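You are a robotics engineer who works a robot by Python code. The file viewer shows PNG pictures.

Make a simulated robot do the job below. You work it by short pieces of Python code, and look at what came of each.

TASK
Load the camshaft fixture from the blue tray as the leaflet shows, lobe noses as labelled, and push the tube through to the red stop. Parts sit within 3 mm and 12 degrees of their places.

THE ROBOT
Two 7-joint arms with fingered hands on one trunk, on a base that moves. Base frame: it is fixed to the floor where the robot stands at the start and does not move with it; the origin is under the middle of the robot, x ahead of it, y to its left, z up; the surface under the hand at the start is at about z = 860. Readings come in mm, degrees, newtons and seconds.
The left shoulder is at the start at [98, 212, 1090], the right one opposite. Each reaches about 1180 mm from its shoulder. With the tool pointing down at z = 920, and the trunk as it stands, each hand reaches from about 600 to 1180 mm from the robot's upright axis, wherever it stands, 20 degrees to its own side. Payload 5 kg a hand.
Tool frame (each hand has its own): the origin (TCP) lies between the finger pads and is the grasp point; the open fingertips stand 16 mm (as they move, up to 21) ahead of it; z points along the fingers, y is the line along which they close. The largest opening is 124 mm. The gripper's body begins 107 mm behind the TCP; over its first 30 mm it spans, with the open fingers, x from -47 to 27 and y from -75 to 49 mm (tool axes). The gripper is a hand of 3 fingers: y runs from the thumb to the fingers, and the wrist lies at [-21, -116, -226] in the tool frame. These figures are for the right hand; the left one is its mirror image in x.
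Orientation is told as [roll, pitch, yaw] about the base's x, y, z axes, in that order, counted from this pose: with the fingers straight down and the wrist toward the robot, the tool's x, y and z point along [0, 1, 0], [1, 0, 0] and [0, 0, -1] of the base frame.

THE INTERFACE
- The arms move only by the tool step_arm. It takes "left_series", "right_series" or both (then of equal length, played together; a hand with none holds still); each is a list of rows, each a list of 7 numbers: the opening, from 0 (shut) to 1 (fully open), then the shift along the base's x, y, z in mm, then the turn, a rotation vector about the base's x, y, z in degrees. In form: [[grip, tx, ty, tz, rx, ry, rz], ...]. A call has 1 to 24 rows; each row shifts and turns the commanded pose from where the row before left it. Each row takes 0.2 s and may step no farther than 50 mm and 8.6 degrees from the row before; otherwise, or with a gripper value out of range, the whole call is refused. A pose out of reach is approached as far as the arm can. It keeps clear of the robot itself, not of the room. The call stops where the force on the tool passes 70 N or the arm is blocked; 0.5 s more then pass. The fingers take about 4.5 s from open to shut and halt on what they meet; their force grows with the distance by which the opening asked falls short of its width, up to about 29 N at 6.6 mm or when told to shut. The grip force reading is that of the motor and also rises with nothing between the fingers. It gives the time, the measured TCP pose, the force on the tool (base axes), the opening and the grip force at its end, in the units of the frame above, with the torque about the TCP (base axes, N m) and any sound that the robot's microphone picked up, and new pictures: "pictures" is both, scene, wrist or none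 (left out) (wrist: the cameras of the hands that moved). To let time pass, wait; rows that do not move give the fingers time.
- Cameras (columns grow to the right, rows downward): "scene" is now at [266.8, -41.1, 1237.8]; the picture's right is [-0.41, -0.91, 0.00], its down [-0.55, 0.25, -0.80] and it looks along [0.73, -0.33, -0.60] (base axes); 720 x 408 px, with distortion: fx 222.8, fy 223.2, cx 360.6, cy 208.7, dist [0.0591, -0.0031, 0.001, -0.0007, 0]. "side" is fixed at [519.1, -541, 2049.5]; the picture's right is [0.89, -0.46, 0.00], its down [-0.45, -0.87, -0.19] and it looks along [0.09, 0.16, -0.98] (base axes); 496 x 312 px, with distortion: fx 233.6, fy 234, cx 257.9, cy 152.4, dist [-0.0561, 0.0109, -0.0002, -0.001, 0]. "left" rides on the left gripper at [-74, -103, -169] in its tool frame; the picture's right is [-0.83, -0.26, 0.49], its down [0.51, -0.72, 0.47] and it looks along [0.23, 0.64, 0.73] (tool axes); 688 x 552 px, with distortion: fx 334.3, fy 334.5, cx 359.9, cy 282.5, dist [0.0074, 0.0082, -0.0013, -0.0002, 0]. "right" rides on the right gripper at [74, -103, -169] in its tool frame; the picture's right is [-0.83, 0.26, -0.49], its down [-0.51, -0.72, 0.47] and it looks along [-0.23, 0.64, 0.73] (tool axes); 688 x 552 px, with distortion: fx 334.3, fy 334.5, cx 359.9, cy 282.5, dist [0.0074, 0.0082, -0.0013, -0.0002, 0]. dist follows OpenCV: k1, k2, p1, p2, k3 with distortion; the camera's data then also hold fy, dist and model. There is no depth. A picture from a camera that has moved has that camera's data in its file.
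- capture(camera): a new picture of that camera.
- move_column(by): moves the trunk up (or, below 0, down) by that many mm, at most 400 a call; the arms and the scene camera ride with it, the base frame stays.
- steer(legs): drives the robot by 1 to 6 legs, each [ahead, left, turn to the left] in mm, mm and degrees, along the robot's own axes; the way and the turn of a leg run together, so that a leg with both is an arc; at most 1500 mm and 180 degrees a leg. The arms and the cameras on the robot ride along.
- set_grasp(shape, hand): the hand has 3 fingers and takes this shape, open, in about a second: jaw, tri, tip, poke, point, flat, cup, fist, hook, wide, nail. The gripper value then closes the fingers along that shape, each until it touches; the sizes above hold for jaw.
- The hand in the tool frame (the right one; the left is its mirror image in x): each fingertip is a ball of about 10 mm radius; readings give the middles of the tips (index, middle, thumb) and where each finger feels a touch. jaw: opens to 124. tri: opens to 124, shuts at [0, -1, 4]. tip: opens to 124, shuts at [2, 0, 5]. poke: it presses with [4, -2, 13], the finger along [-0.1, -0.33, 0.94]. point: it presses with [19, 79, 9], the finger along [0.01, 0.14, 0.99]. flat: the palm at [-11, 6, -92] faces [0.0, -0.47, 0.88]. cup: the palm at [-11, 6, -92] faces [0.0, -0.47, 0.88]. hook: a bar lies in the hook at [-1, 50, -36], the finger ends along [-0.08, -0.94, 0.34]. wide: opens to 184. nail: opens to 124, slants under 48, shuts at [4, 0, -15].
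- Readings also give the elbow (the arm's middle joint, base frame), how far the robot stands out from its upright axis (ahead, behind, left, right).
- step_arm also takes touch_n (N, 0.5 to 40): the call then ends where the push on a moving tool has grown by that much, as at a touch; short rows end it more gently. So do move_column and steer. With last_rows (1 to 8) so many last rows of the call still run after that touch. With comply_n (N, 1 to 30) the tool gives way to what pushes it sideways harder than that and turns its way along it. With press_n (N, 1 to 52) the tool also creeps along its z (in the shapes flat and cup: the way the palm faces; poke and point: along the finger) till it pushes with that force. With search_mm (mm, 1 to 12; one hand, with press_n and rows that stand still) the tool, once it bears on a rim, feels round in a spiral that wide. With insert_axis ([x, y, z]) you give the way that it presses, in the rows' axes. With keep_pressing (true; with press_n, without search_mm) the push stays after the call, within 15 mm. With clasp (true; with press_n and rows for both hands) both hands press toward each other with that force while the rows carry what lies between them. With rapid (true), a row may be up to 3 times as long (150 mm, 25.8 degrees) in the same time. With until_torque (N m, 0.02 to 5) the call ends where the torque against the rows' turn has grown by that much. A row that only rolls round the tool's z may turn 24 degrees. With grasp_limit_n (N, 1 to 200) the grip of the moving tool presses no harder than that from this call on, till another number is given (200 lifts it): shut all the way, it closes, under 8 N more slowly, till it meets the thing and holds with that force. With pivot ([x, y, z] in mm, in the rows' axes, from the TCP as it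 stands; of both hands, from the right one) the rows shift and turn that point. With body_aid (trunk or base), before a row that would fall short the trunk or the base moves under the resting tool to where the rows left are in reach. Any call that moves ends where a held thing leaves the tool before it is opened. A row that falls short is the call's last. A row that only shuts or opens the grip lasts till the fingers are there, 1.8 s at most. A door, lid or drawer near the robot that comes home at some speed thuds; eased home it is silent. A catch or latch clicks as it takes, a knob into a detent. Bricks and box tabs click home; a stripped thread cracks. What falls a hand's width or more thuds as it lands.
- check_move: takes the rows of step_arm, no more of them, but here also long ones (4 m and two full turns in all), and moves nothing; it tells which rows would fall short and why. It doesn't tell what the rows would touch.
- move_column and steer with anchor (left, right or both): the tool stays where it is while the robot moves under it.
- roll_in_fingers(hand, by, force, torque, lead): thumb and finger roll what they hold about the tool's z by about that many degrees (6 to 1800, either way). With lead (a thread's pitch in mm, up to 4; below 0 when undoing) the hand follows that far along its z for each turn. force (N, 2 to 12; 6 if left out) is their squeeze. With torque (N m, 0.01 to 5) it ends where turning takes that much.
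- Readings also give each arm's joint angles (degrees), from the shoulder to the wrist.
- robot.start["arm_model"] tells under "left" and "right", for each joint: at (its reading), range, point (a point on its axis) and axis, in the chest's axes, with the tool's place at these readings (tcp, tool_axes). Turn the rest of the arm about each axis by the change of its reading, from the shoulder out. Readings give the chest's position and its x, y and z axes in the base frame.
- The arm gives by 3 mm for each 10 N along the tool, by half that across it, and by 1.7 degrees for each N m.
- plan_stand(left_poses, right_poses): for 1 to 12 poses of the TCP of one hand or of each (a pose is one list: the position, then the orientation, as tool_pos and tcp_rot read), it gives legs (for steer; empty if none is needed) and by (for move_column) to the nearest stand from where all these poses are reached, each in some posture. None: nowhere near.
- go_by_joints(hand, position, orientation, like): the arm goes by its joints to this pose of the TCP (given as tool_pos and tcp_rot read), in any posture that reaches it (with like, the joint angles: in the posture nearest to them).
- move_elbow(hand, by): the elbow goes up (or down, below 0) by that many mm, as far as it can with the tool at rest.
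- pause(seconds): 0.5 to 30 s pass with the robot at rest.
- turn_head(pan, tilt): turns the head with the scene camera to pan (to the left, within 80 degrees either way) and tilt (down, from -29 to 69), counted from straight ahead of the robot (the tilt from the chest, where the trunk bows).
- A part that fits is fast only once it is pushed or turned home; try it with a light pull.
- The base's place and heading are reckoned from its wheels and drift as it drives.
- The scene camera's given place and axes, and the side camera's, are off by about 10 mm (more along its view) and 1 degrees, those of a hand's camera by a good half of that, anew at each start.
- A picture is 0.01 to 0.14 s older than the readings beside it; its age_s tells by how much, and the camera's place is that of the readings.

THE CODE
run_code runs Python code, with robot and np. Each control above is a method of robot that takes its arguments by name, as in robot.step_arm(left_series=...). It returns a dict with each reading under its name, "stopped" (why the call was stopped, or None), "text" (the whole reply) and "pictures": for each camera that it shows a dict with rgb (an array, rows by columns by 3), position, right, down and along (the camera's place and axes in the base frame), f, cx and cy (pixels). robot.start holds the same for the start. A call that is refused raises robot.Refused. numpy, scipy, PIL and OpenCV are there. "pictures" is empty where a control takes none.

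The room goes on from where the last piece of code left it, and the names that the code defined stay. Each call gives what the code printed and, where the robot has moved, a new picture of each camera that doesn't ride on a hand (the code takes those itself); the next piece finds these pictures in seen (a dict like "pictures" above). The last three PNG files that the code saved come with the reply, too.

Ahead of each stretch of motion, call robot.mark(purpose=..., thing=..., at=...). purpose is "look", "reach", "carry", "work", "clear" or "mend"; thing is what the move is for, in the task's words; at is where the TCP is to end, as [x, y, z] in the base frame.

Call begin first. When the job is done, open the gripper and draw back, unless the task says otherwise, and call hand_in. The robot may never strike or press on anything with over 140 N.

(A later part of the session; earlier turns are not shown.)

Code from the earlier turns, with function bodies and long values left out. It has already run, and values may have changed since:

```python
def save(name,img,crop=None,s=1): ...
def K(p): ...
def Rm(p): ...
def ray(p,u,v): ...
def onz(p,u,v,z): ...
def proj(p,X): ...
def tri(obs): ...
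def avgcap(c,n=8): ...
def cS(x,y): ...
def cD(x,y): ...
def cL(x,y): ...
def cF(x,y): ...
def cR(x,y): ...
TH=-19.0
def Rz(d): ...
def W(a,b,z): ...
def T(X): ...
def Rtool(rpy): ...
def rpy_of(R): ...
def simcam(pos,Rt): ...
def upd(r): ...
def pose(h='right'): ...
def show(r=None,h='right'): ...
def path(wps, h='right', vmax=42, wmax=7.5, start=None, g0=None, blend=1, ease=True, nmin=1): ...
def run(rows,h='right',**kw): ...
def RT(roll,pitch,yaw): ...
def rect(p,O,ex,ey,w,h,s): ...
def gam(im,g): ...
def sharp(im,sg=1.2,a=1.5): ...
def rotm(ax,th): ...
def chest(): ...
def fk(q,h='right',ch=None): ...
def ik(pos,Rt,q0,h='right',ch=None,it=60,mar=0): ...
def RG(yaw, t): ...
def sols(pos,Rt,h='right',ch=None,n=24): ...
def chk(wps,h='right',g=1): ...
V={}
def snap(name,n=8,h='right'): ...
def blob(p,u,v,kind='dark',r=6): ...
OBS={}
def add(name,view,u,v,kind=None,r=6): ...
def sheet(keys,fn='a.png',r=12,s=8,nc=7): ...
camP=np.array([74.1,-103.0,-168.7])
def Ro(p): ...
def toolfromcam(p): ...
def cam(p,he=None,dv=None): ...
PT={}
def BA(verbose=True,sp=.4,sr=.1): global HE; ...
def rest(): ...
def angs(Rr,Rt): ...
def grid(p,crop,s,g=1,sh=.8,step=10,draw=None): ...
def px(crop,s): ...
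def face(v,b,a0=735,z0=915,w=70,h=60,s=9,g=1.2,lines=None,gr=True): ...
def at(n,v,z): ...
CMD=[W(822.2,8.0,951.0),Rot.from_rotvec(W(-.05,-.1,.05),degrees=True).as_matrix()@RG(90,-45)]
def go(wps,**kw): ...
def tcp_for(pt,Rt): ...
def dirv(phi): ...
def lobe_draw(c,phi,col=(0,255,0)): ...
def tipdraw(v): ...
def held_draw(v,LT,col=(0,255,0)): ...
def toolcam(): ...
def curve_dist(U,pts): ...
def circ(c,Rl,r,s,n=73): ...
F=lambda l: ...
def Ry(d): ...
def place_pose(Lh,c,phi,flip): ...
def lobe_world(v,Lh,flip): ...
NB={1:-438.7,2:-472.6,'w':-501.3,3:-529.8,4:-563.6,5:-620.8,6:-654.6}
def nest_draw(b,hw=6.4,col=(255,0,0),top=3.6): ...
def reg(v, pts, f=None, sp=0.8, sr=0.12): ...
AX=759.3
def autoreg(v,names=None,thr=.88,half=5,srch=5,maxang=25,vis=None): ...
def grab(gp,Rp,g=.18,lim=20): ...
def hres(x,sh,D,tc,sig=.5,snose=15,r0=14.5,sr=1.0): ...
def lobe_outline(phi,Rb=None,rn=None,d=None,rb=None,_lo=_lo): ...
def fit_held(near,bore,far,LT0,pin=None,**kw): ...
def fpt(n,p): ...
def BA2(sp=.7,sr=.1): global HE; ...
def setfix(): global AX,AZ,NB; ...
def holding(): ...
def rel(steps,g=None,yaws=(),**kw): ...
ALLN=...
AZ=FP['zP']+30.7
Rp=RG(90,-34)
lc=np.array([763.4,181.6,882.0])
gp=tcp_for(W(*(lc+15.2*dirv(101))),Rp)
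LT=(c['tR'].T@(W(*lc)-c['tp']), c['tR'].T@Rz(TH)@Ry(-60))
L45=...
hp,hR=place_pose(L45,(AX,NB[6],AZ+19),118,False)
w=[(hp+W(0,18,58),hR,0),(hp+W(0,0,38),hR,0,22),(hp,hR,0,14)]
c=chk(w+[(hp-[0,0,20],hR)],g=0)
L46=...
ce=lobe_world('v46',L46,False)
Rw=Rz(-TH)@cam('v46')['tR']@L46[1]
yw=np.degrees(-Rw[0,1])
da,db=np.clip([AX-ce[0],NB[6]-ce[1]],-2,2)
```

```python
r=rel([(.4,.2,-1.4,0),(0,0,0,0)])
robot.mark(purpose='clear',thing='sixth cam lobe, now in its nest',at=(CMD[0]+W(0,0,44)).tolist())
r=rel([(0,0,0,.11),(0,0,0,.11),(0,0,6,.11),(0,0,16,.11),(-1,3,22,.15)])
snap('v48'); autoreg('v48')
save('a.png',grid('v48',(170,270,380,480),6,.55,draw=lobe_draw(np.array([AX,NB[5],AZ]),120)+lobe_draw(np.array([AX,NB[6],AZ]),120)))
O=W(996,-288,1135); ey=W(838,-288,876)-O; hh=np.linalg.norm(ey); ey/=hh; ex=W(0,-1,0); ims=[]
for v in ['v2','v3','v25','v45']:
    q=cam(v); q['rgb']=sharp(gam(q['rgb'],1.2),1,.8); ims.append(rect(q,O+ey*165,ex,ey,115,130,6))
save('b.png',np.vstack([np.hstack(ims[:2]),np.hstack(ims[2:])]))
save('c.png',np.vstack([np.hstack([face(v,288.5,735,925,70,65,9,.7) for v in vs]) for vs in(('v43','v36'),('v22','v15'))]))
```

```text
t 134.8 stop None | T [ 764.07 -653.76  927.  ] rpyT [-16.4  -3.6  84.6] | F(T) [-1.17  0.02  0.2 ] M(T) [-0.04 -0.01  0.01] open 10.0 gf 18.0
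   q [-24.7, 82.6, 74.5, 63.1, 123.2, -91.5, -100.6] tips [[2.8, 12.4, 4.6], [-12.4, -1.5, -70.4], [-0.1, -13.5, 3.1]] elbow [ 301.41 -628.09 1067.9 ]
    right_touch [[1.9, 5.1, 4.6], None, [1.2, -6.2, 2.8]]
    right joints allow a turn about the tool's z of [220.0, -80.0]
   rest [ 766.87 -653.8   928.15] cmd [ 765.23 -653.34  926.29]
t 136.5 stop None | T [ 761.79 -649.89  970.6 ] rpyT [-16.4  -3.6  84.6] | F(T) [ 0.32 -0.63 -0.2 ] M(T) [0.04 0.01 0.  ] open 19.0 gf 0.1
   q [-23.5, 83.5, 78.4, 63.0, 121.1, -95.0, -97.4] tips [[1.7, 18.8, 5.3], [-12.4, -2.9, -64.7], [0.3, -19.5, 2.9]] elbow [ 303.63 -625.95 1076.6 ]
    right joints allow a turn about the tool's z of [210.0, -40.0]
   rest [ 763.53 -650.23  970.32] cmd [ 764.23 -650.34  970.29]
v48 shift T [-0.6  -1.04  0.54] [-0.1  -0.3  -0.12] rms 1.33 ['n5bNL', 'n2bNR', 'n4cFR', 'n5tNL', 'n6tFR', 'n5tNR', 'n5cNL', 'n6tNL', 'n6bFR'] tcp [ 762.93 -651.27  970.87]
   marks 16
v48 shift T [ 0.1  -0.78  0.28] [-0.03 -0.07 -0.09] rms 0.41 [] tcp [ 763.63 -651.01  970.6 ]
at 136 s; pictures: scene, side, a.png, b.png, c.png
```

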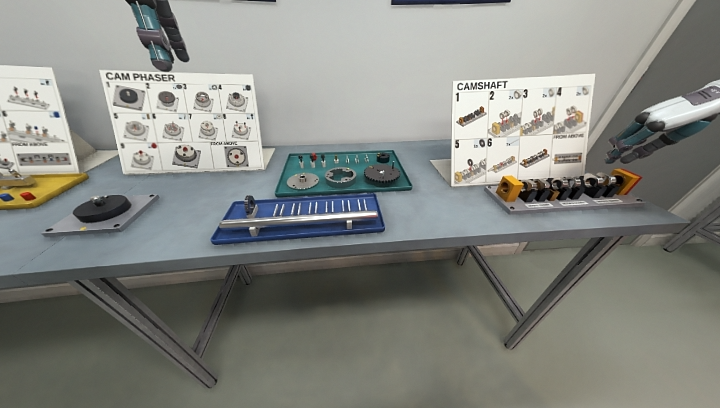

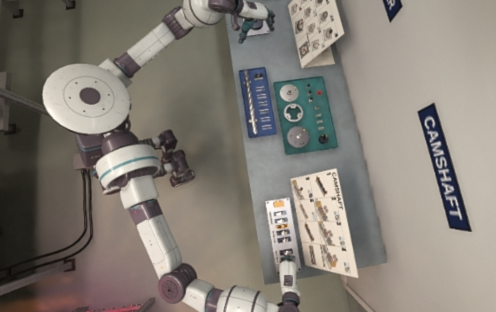

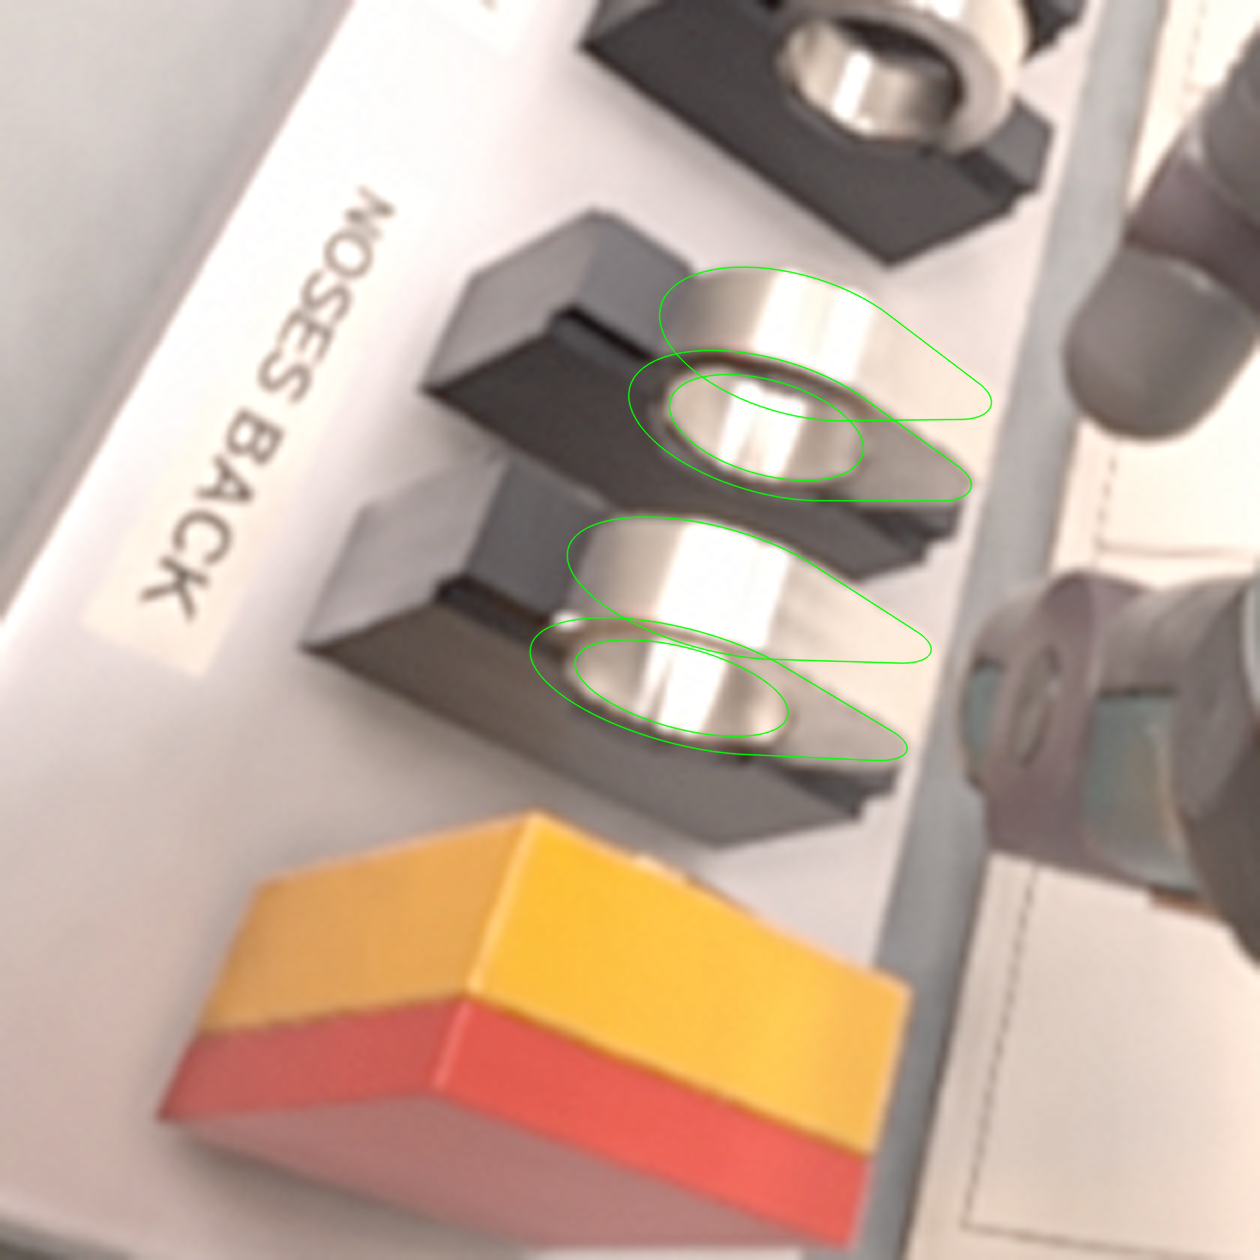

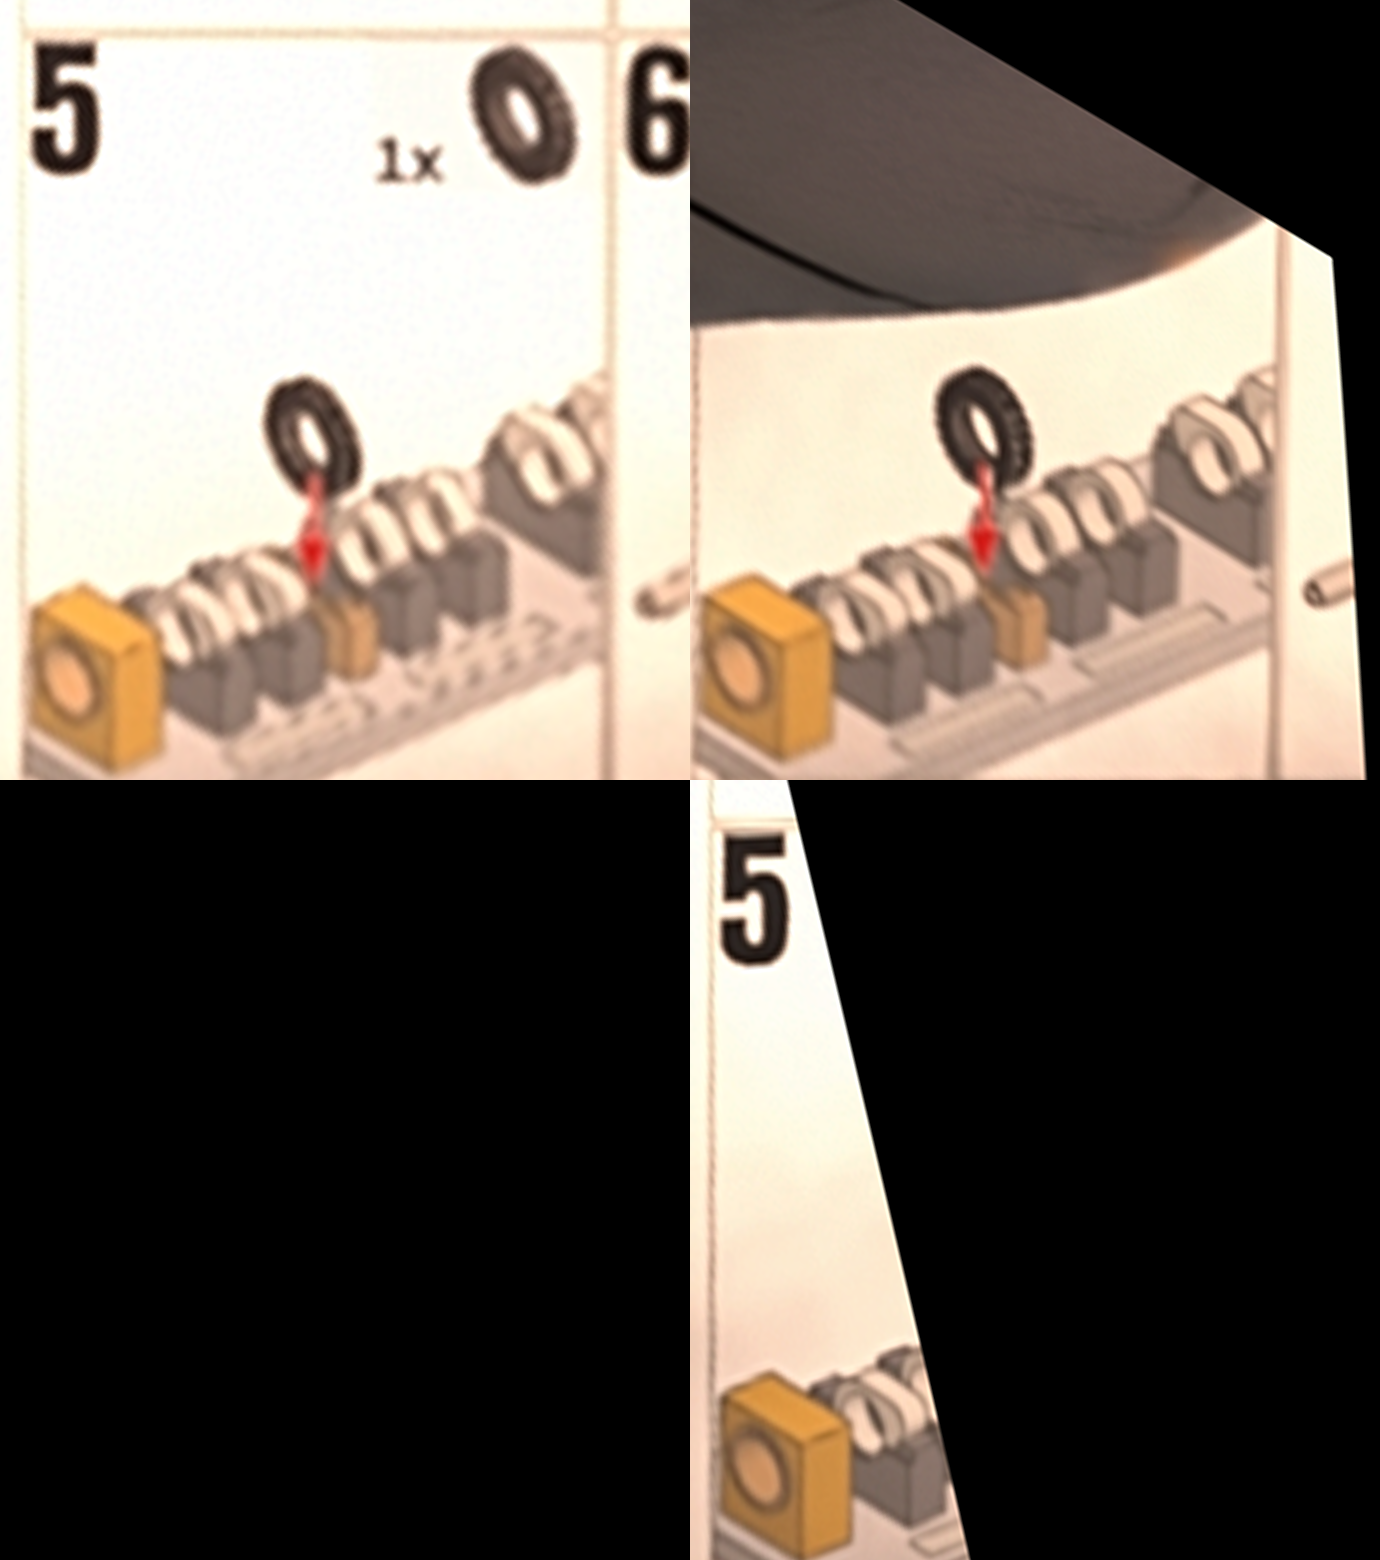

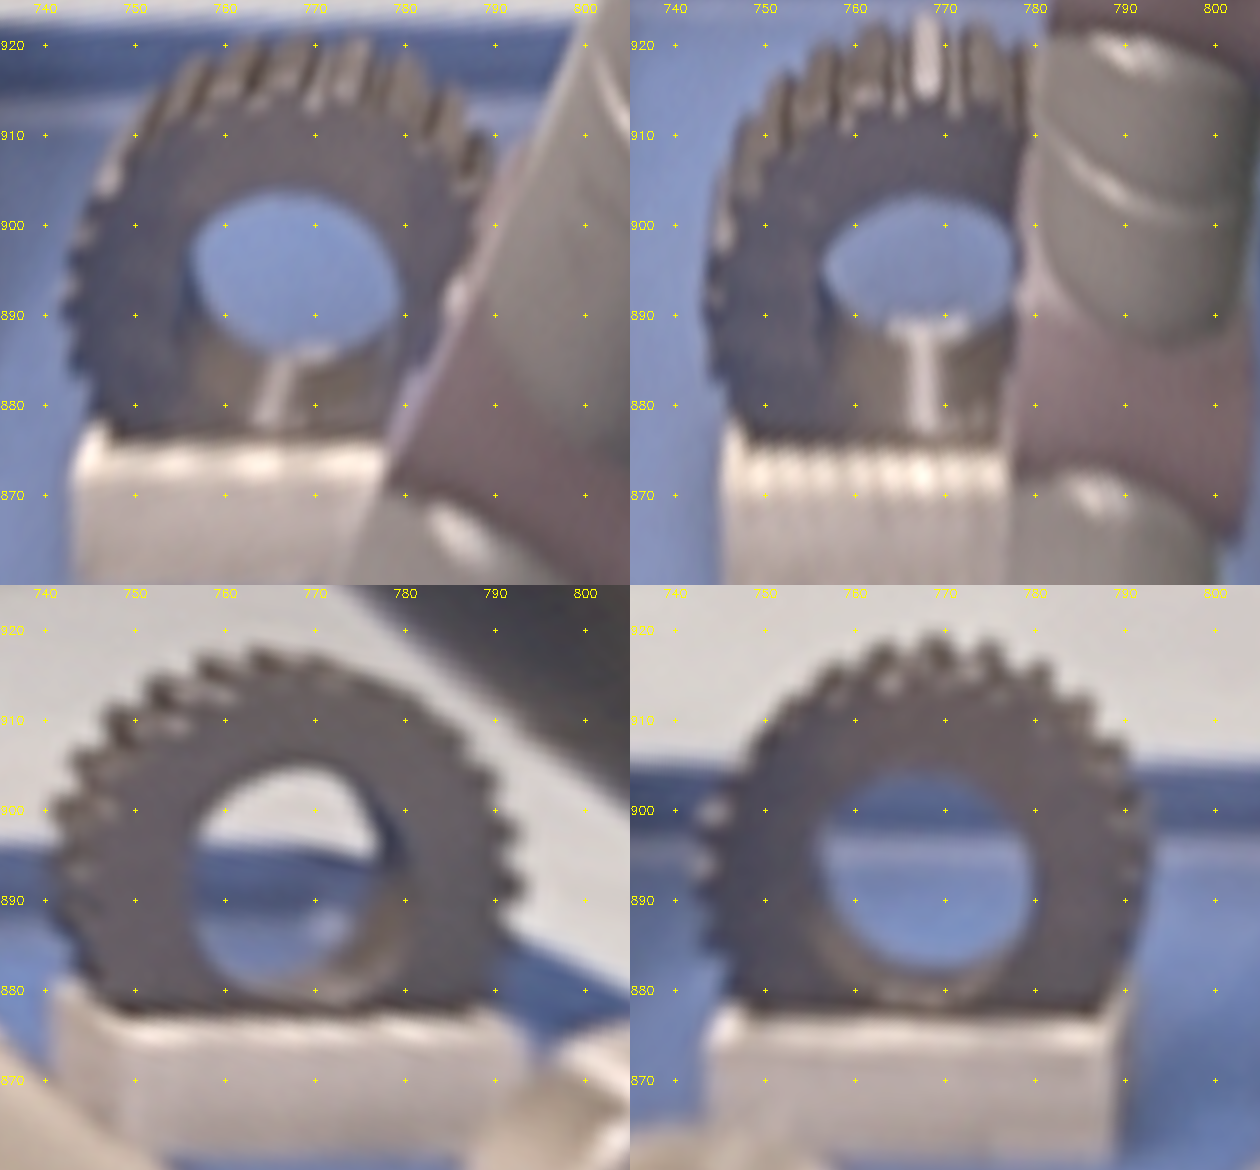

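```python
for v in V:
    c=cam(v); print(v,np.round(T(c['position'])),np.round(T(c['tp'])),np.round(rpy_of(Rz(-TH)@c['tR'])), sum(1 for k in OBS if k[1]==v))
```

```text
v0 [ 659. -279. 1364.] [ 773. -311. 1202.] [ 0.  0. 19.] 24
v1 [ 660. -471. 1183.] [ 679. -587. 1021.] [ -0.   0. -46.] 60
v1b [ 660. -470. 1183.] [ 680. -586. 1021.] [ -0.   0. -46.] 0
v2 [ 644. -324. 1196.] [ 705. -400. 1022.] [-1. 10. -5.] 28
v3 [ 705. -210. 1201.] [ 739. -194. 1005.] [18. 19. 45.] 33
v4 [ 889.  -88. 1113.] [822.   8. 950.] [45.  0. 90.] 13
v5 [ 868.  -91. 1073.] [800.   6. 911.] [45.  0. 90.] 12
v6 [ 851.  -91. 1049.] [783.   6. 887.] [45.  0. 90.] 10
v7 [ 851.  -92. 1048.] [783.   4. 887.] [45.  0. 90.] 10
v8 [ 851.  -93. 1103.] [783.   3. 941.] [45.  0. 90.] 0
v9 [ 852.  -93. 1104.] [784.   4. 942.] [45.  0. 90.] 0
v10 [ 693. -158. 1190.] [ 740. -232. 1010.] [-1. 15. -5.] 7
v11 [ 852. -364. 1092.] [ 751. -473.  958.] [ -9.  -8. -94.] 35
v12 [ 861. -363. 1067.] [ 752. -470.  938.] [-15.  -6. -92.] 21
v13 [ 860. -364. 1059.] [ 751. -471.  929.] [-14.  -6. -92.] 28
v14 [ 859. -355. 1098.] [ 751. -462.  968.] [-14.  -6. -92.] 13
v15 [ 865.  -49. 1070.] [797.  49. 909.] [45. -0. 90.] 10
v16 [ 850.  -49. 1050.] [783.  48. 888.] [45.  0. 90.] 9
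v17 [ 701. -138. 1193.] [ 740. -213. 1011.] [-1. 17. -5.] 0
v18 [ 852. -342. 1089.] [ 752. -439.  946.] [ -9.  -4. -96.] 19
v19 [ 852. -342. 1074.] [ 750. -438.  931.] [ -9.  -4. -96.] 19
v20 [ 853. -343. 1071.] [ 752. -439.  928.] [ -9.  -4. -96.] 18
v21 [ 853. -343. 1115.] [ 752. -440.  971.] [ -9.  -4. -96.] 20
v22 [582.  -3. 997.] [740.  94. 922.] [-42.   0.  90.] 9
v23 [591.  -6. 970.] [749.  91. 894.] [-42.   0.  90.] 0
v24 [591.  -5. 970.] [749.  93. 894.] [-42.   0.  90.] 0
v25 [ 691. -297. 1165.] [ 751. -200. 1001.] [ 2. -0. 90.] 0
v26 [ 701. -635. 1117.] [ 762. -533.  956.] [ 6. -4. 85.] 13
v27 [ 701. -631. 1093.] [ 762. -529.  931.] [ 6. -3. 85.] 11
v28 [ 701. -633. 1087.] [ 762. -531.  926.] [ 6. -4. 85.] 11
v29 [ 702. -630. 1130.] [ 763. -528.  969.] [ 5. -4. 85.] 12
v30 [585.  43. 987.] [742. 140. 911.] [-42.   0.  90.] 6
v31 [590.  41. 970.] [749. 138. 895.] [-42.   0.  90.] 0
v32 [ 688. -297. 1165.] [ 754. -202. 1002.] [ 2. -0. 88.] 0
v33 [ 707. -672. 1105.] [ 762. -567.  943.] [ 8. -4. 84.] 10
v34 [ 699. -667. 1088.] [ 760. -565.  927.] [ 8. -4. 81.] 6
v35 [ 698. -662. 1132.] [ 759. -560.  970.] [ 8. -4. 81.] 7
v36 [ 765.  131. 1089.] [785. 227. 915.] [16.  0. 90.] 3
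v37 [ 763.  128. 1062.] [783. 225. 889.] [16. -0. 90.] 0
v38 [ 609. -297. 1096.] [ 758. -202. 1002.] [-34.  -1.  88.] 0
v39 [ 613. -723. 1019.] [ 768. -621.  944.] [-38.  -7.  88.] 28
v40 [ 612. -721. 1010.] [ 768. -621.  935.] [-37.  -7.  87.] 23
v41 [ 615. -727. 1005.] [ 769. -623.  930.] [-37.  -7.  89.] 21
v42 [ 610. -723. 1048.] [ 764. -619.  973.] [-38.  -7.  89.] 19
v43 [ 825.   85. 1080.] [789. 182. 909.] [34. -0. 90.] 5
v44 [ 817.   84. 1060.] [782. 181. 888.] [34. -0. 90.] 0
v45 [ 638. -336. 1133.] [ 754. -241. 1000.] [-18.  -1.  88.] 0
v46 [ 647. -747. 1072.] [ 767. -654.  942.] [-17.  -3.  84.] 11
v47 [ 646. -749. 1058.] [ 766. -654.  928.] [-17.  -4.  85.] 10
v48 [ 644. -745. 1101.] [ 764. -651.  971.] [-16.  -3.  85.] 16
at 136 s; pictures: none, as the robot has not moved
```

```python
sc=avgcap('scene',8); sd=avgcap('side',8)
save('a.png',sc['rgb'],None,2); save('b.png',sd['rgb'],None,3)
print({k:np.round(v,1) for k,v in PT.items()})
```

```text
{'FL': array([ 810.2, -380.7,  875.5]), 'NL': array([ 708. , -380.7,  875.5]), 'NR': array([ 707.7, -712.4,  875.5]), 'l6f': array([787.3,   7.8, 881.9]), 'l6n': array([744.8,  11.2, 876.1]), 'lf': array([ 836.4, -284.6,  883.3]), 'r6f': array([789. ,  -5.6, 876.8]), 'r6n': array([744.7,  -3.4, 872.9]), 'sp': array([916.8, -77. , 887.7]), 'y1': array([954.7, 201. , 874. ]), 'y2': array([964.6, 178.8, 872.2]), 'y3': array([955.7,  29.7, 887.4]), 'bLf': array([717.9, 266.5, 885.8]), 'bRf': array([718. ,  44.8, 886.1]), 'l1f': array([789.9, 233.2, 873.1]), 'l4f': array([788.2,  95.4, 879.3]), 'l5f': array([789.9,  56.9, 872.7]), 'l5n': array([745.6,  57. , 872.9]), 'r1f': array([789.8, 217.9, 872.6]), 'r2n': array([745.1, 173.3, 873.2]), 'r3n': array([744.9, 128.8, 872.8]), 'r4f': array([789.7,  84.2, 872.7]), 'r4n':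 array([744.8,  84.9, 872.4]), 'r5f': array([790. ,  40.8, 872.6]), 'r5n': array([745. ,  40.3, 873.2]), 'wf': array([788.8, 288. , 876.1]), 'wn': array([747.4, 283.6, 878.3]), 'eFL': array([ 782.6, -687.1,  927.7]), 'eNL': array([ 735.1, -687.1,  927.7]), 'eNR': array([ 735. , -703. ,  927.7]), 'gFL': array([ 782.8, -382.2,  927.7]), 'gNL': array([ 735.3, -382.2,  927.7]), 'gNR': array([ 735.3, -406.5,  927.7]), 'gbNL': array([ 735.3, -382.2,  875.3]), 'lab3FR': array([ 720. , -671.3,  874.8]), 'lab3NR': array([ 705.8, -670.3,  875.5]), 'n1bNL': array([ 728.3, -430.1,  875.3]), 'n1cFL': array([ 789.7, -430.1,  903.6]), 'n1tFL': array([ 789.7, -432.2,  907.8]), 'n1tFR': array([ 789.7, -445.3,  907.8]), 'n1tNL': array([ 728.3, -432.2,  907.8]), 'n1tNR': array([ 728.3, -445.3,  907.8]), 'n2bNL': array([ 728.3, -463.9,  875.3]), 'n2cFL': array([ 789.7, -463.9,  903.6]), 'n2tFL': array([ 789.7, -466.1,  907.8]), 'pFL': array([ 818.8, -372.2,  875.2]), 'pNL': array([ 699.5, -372.3,  871.9]), 'pNR': array([ 698.9, -719.7,  876.9]), 'rNR': array([ 734.6, -709.6,  928.4]), 'l2f': array([789.7, 188.6, 873.2]), 'FR': array([ 809.9, -712.4,  875.5]), 'gFR': array([ 782.8, -406.5,  927.7]), 'n1iNL': array([ 737.6, -432.4,  908.2]), 'n1iNR': array([ 737.9, -445.1,  907.6]), 'n2iFL': array([ 776.5, -466.5,  907.3]), 'n2iNL': array([ 738. , -466.7,  907.9]), 'n2tFR': array([ 789.7, -479.2,  907.8]), 'n3tFL': array([ 789.6, -523.4,  907.8]), 'n3tFR': array([ 789.6, -536.4,  907.8]), 'n4bFL': array([ 789.6, -555. ,  875.3]), 'n4tFL': array([ 789.6, -557.2,  907.8]), 'n4tFR': array([ 789.6, -570.3,  907.8]), 'n5bFL': array([ 789.6, -612.3,  875.3]), 'n5bNL': array([ 728.2, -612.3,  875.3]), 'n5tFL': array([ 789.6, -614.5,  907.8]), 'n5tFR': array([ 789.6, -627.6,  907.8]), 'n6tFL': array([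 789.5, -648.3,  907.8]), 'wFL': array([ 789.7, -494. ,  901.4]), 'wFR': array([ 789.7, -509. ,  901.4]), 'wiFL': array([ 782.7, -497.5,  901.4]), 'wiFR': array([ 782.7, -505.6,  901.4]), 'n1bFL': array([ 789.7, -430.1,  875.3]), 'n2bFL': array([ 789.7, -463.9,  875.3]), 'r1n': array([745. , 216.7, 873.3]), 'l1n': array([745.6, 234. , 874.7]), 'r2f': array([790.3, 173. , 874.7]), 'l2n': array([745.6, 189.8, 874.7]), 'r3f': array([789.7, 128.4, 872.5]), 'l3n': array([745.4, 145.6, 872.8]), 'l3f': array([790.3, 145.7, 874.7]), 'l4n': array([745.2, 101.3, 872.3]), 'ebFL': array([ 782.6, -687.1,  875.3]), 'ebNL': array([ 735.1, -687.1,  875.3]), 'n1bNR': array([ 728.3, -447.5,  875.3]), 'n1cFR': array([ 789.7, -447.5,  903.6]), 'n1cNL': array([ 728.3, -430.1,  903.6]), 'n2bNR': array([ 728.3, -481.4,  875.3]), 'n2cFR': array([ 789.7, -481.4,  903.6]), 'n3bFL': array([ 789.6, -521.2,  875.3]), 'n3bFR': array([ 789.6, -538.6,  875.3]), 'n3bNL': array([ 728.3, -521.2,  875.3]), 'n3bNR': array([ 728.2, -538.6,  875.3]), 'n3tNL': array([ 728.2, -523.4,  907.8]), 'n3tNR': array([ 728.2, -536.4,  907.8]), 'n4bFR': array([ 789.6, -572.5,  875.3]), 'n4bNL': array([ 728.2, -555. ,  875.3]), 'n4bNR': array([ 728.2, -572.5,  875.3]), 'n4cFR': array([ 789.6, -572.5,  903.6]), 'n4tNL': array([ 728.2, -557.2,  907.8]), 'n4tNR': array([ 728.2, -570.3,  907.8]), 'n5tNL': array([ 728.2, -614.5,  907.8]), 'n6bNL': array([ 728.1, -646.1,  875.3]), 'n6tFR': array([ 789.5, -661.4,  907.8]), 'wNL': array([ 728.3, -494. ,  901.4]), 'wNR': array([ 728.3, -509. ,  901.4]), 'wbNL': array([ 728.3, -494. ,  875.3]), 'wbNR': array([ 728.3, -509. ,  875.3]), 'wiNL': array([ 735.3, -497.5,  901.4]), 'wiNR': array([ 735.3, -505.6,  901.4]), 'n1cNR': array([ 728.3, -447.5,  903.6]), 'n1bFR': array([ 789.7, -447.5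,  875.3]), 'n2tNL': array([ 728.3, -466.1,  907.8]), 'n2tNR': array([ 728.3, -479.2,  907.8]), 'n2cNL': array([ 728.3, -463.9,  903.6]), 'n2cNR': array([ 728.3, -481.4,  903.6]), 'n2bFR': array([ 789.7, -481.4,  875.3]), 'n3cFL': array([ 789.6, -521.2,  903.6]), 'n3cFR': array([ 789.6, -538.6,  903.6]), 'n3cNL': array([ 728.3, -521.2,  903.6]), 'n3cNR': array([ 728.2, -538.6,  903.6]), 'n4cFL': array([ 789.6, -555. ,  903.6]), 'n4cNL': array([ 728.2, -555. ,  903.6]), 'n4cNR': array([ 728.2, -572.5,  903.6]), 'n5tNR': array([ 728.2, -627.6,  907.8]), 'n5cFL': array([ 789.6, -612.3,  903.6]), 'n5cFR': array([ 789.6, -629.7,  903.6]), 'n5cNL': array([ 728.2, -612.3,  903.6]), 'n5cNR': array([ 728.2, -629.7,  903.6]), 'n5bFR': array([ 789.6, -629.7,  875.3]), 'n5bNR': array([ 728.2, -629.7,  875.3]), 'n6tNL': array([ 728.1, -648.3,  907.8]), 'n6tNR': array([ 728.1, -661.4,  907.8]), 'n6cFL': array([ 789.5, -646.1,  903.6]), 'n6cFR': array([ 789.5, -663.6,  903.6]), 'n6cNL': array([ 728.1, -646.1,  903.6]), 'n6cNR': array([ 728.1, -663.6,  903.6]), 'n6bFL': array([ 789.5, -646.1,  875.3]), 'n6bFR': array([ 789.5, -663.6,  875.3]), 'n6bNR': array([ 728.1, -663.6,  875.3]), 'gbFL': array([ 782.8, -382.2,  875.3]), 'gbFR': array([ 782.8, -406.5,  875.3]), 'gbNR': array([ 735.3, -406.5,  875.3]), 'eFR': array([ 782.5, -703. ,  927.7]), 'ebFR': array([ 782.5, -703. ,  875.3]), 'ebNR': array([ 735. , -703. ,  875.3]), 'wbFL': array([ 789.7, -494. ,  875.3]), 'wbFR': array([ 789.7, -509. ,  875.3])}
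at 136 s; pictures: a.png, b.png
```

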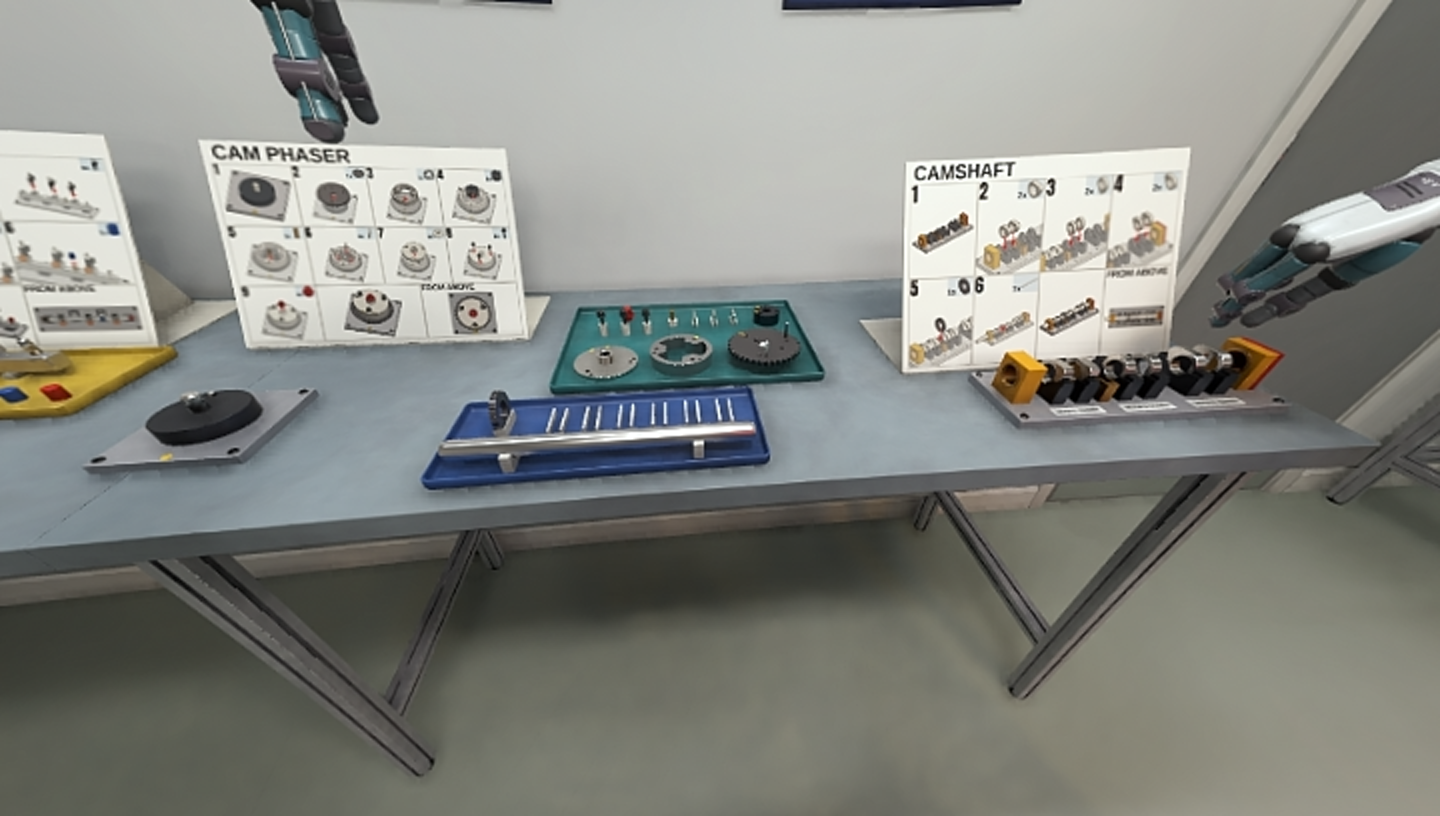

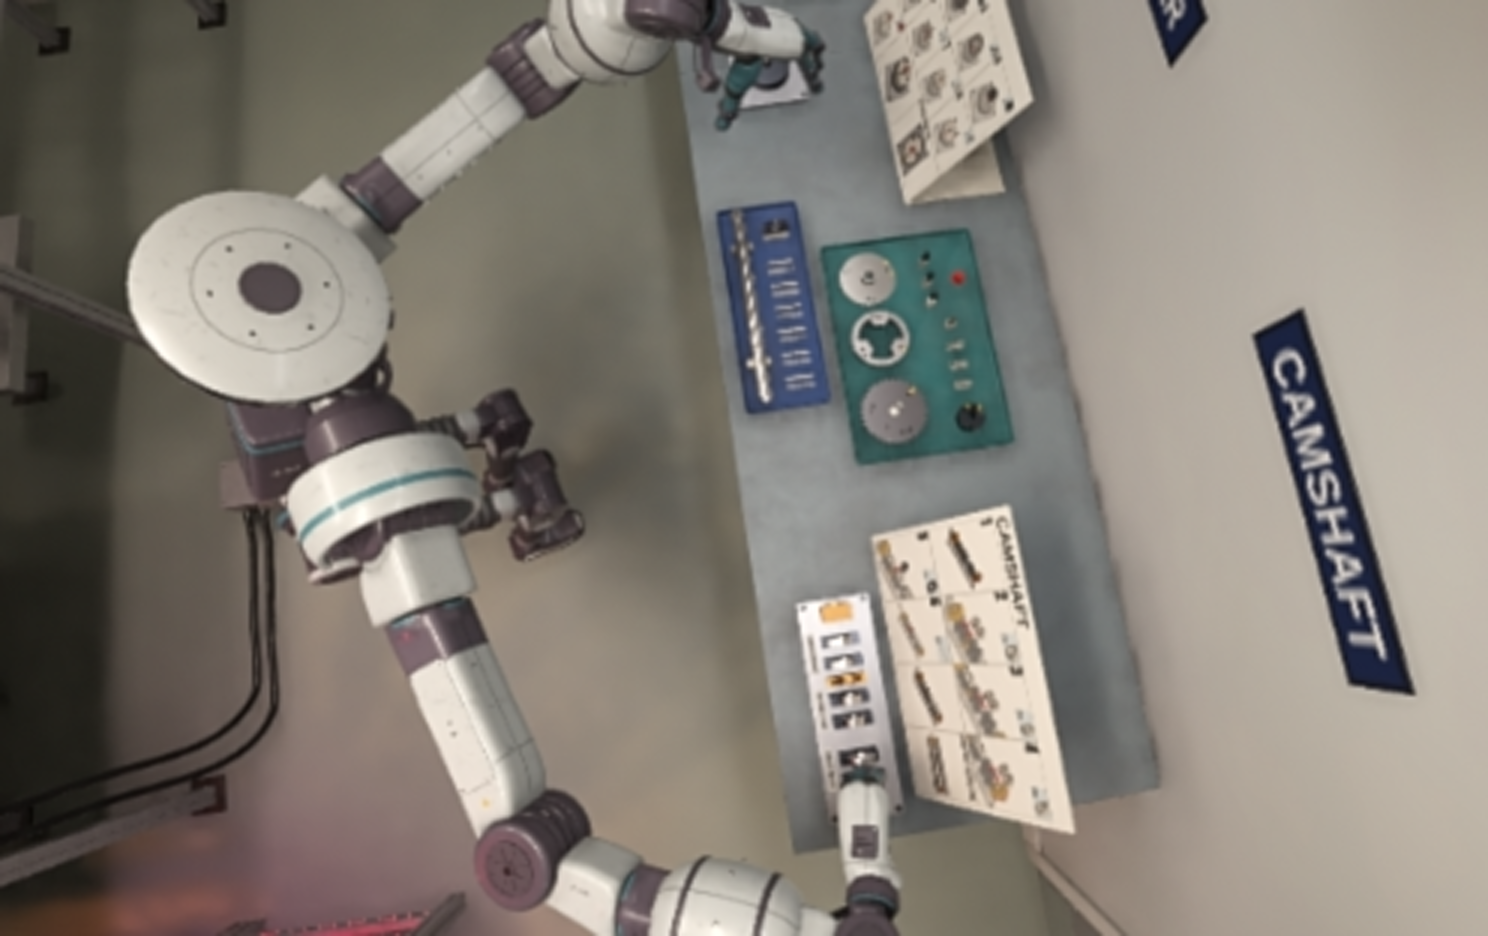

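```python
lf=avgcap('left',8)
save('a.png',lf['rgb'],None,2)
ims=[]
for v in ['v30','v36','v37','v43','v44','v31']:
    u=proj(cam(v),W(767.5,292,891))[0]; print(v,u)
    x,y=u.round().astype(int); x=min(max(x,60),688-60); y=min(max(y,60),552-60)
    ims.append(grid(v,(x-60,y-60,x+60,y+60),4,.6))
save('b.png',np.vstack([np.hstack(ims[:3]),np.hstack(ims[3:])]))
```

```text
v30 [390.63 230.33]
v36 [353.55 285.43]
v37 [365.14 264.  ]
v43 [370.46 249.2 ]
v44 [378.84 230.12]
v31 [405.85 221.78]
at 136 s; pictures: a.png, b.png
```

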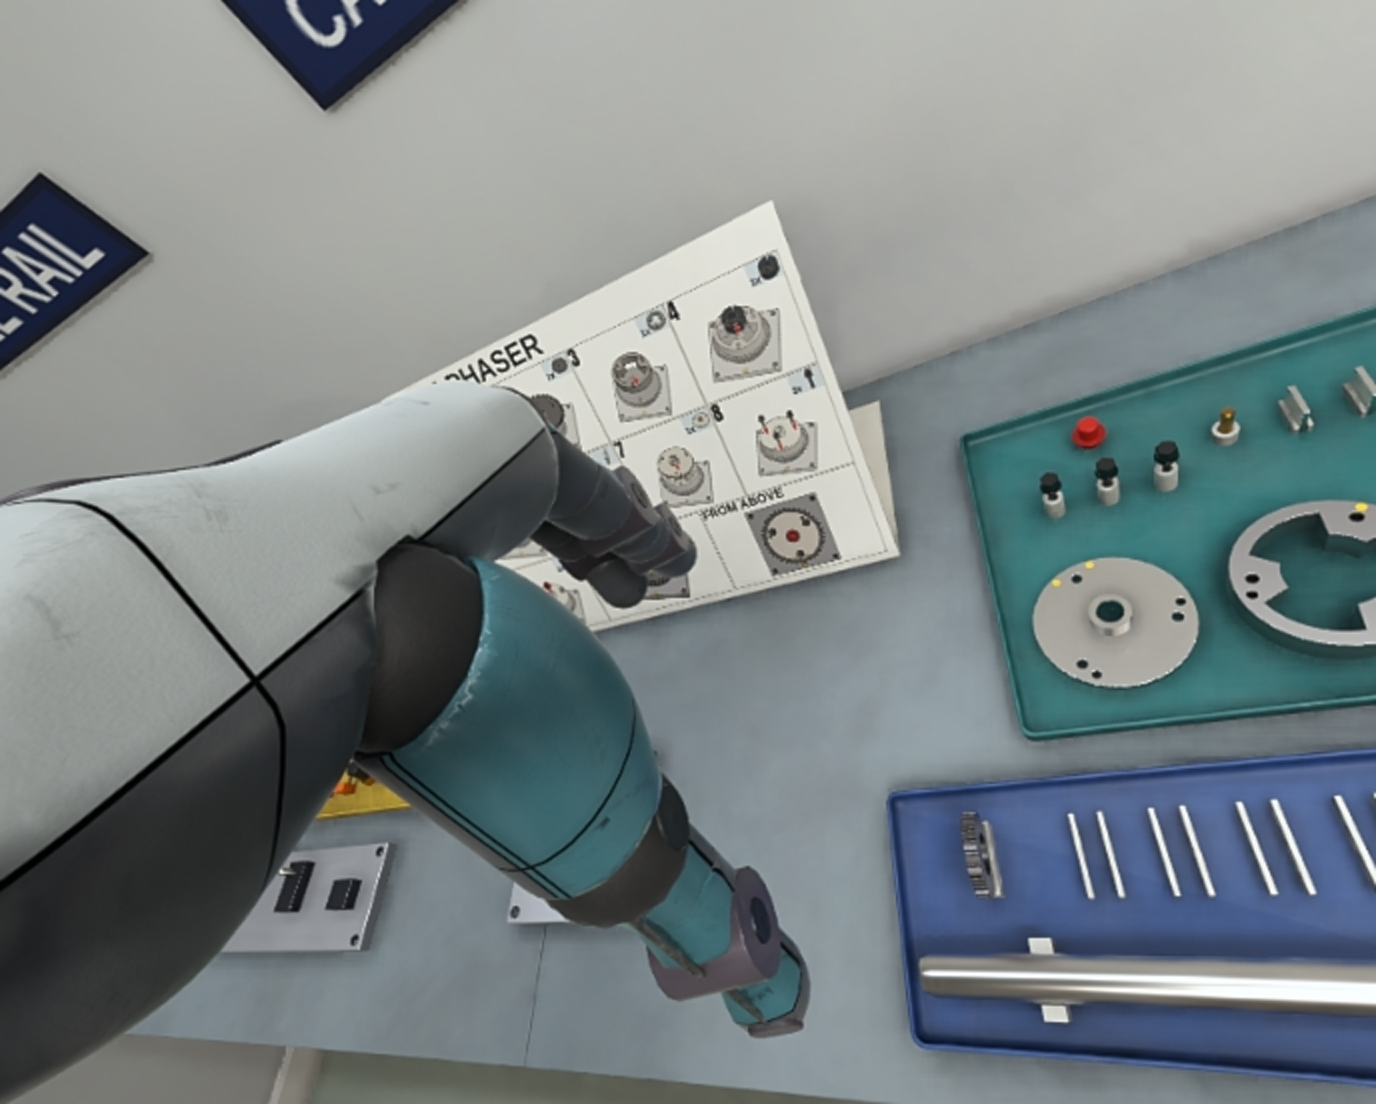

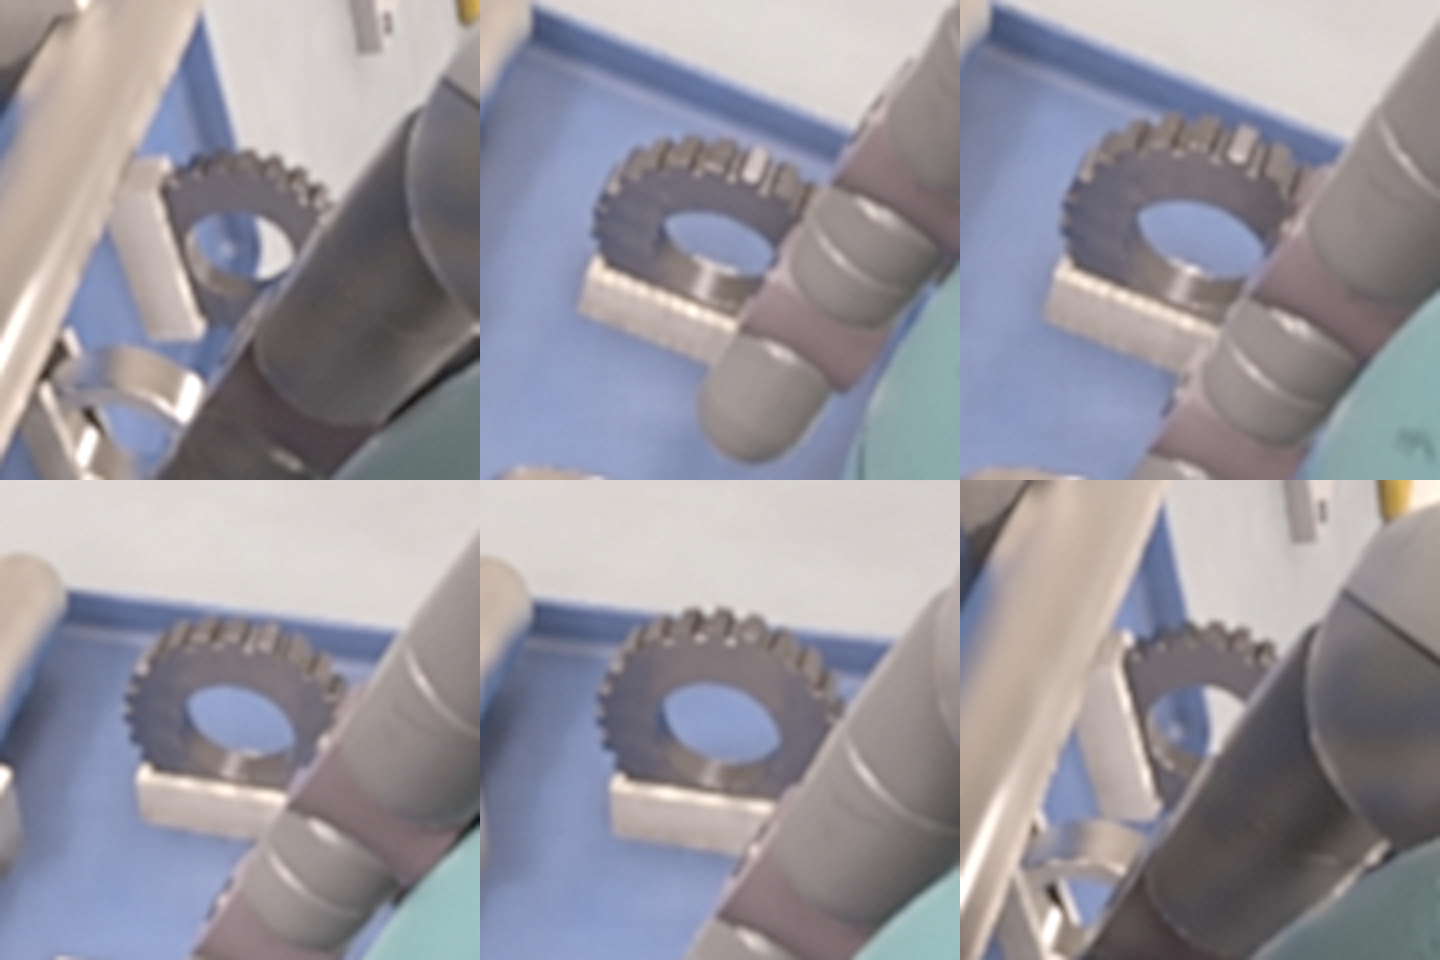

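```python
print(T(lf['position']))
dr=[(W(*PT[n])[None],(255,0,0)) for n in PT if PT[n][1]>100 and PT[n][0]<820]
save('a.png',grid(lf,(450,385,600,525),9,.9,draw=dr))
save('b.png',grid(lf,(560,385,688,470),10,.9,draw=dr))
```

```text
[ 687.17  214.61 1364.6 ]
at 136 s; pictures: a.png, b.png
```

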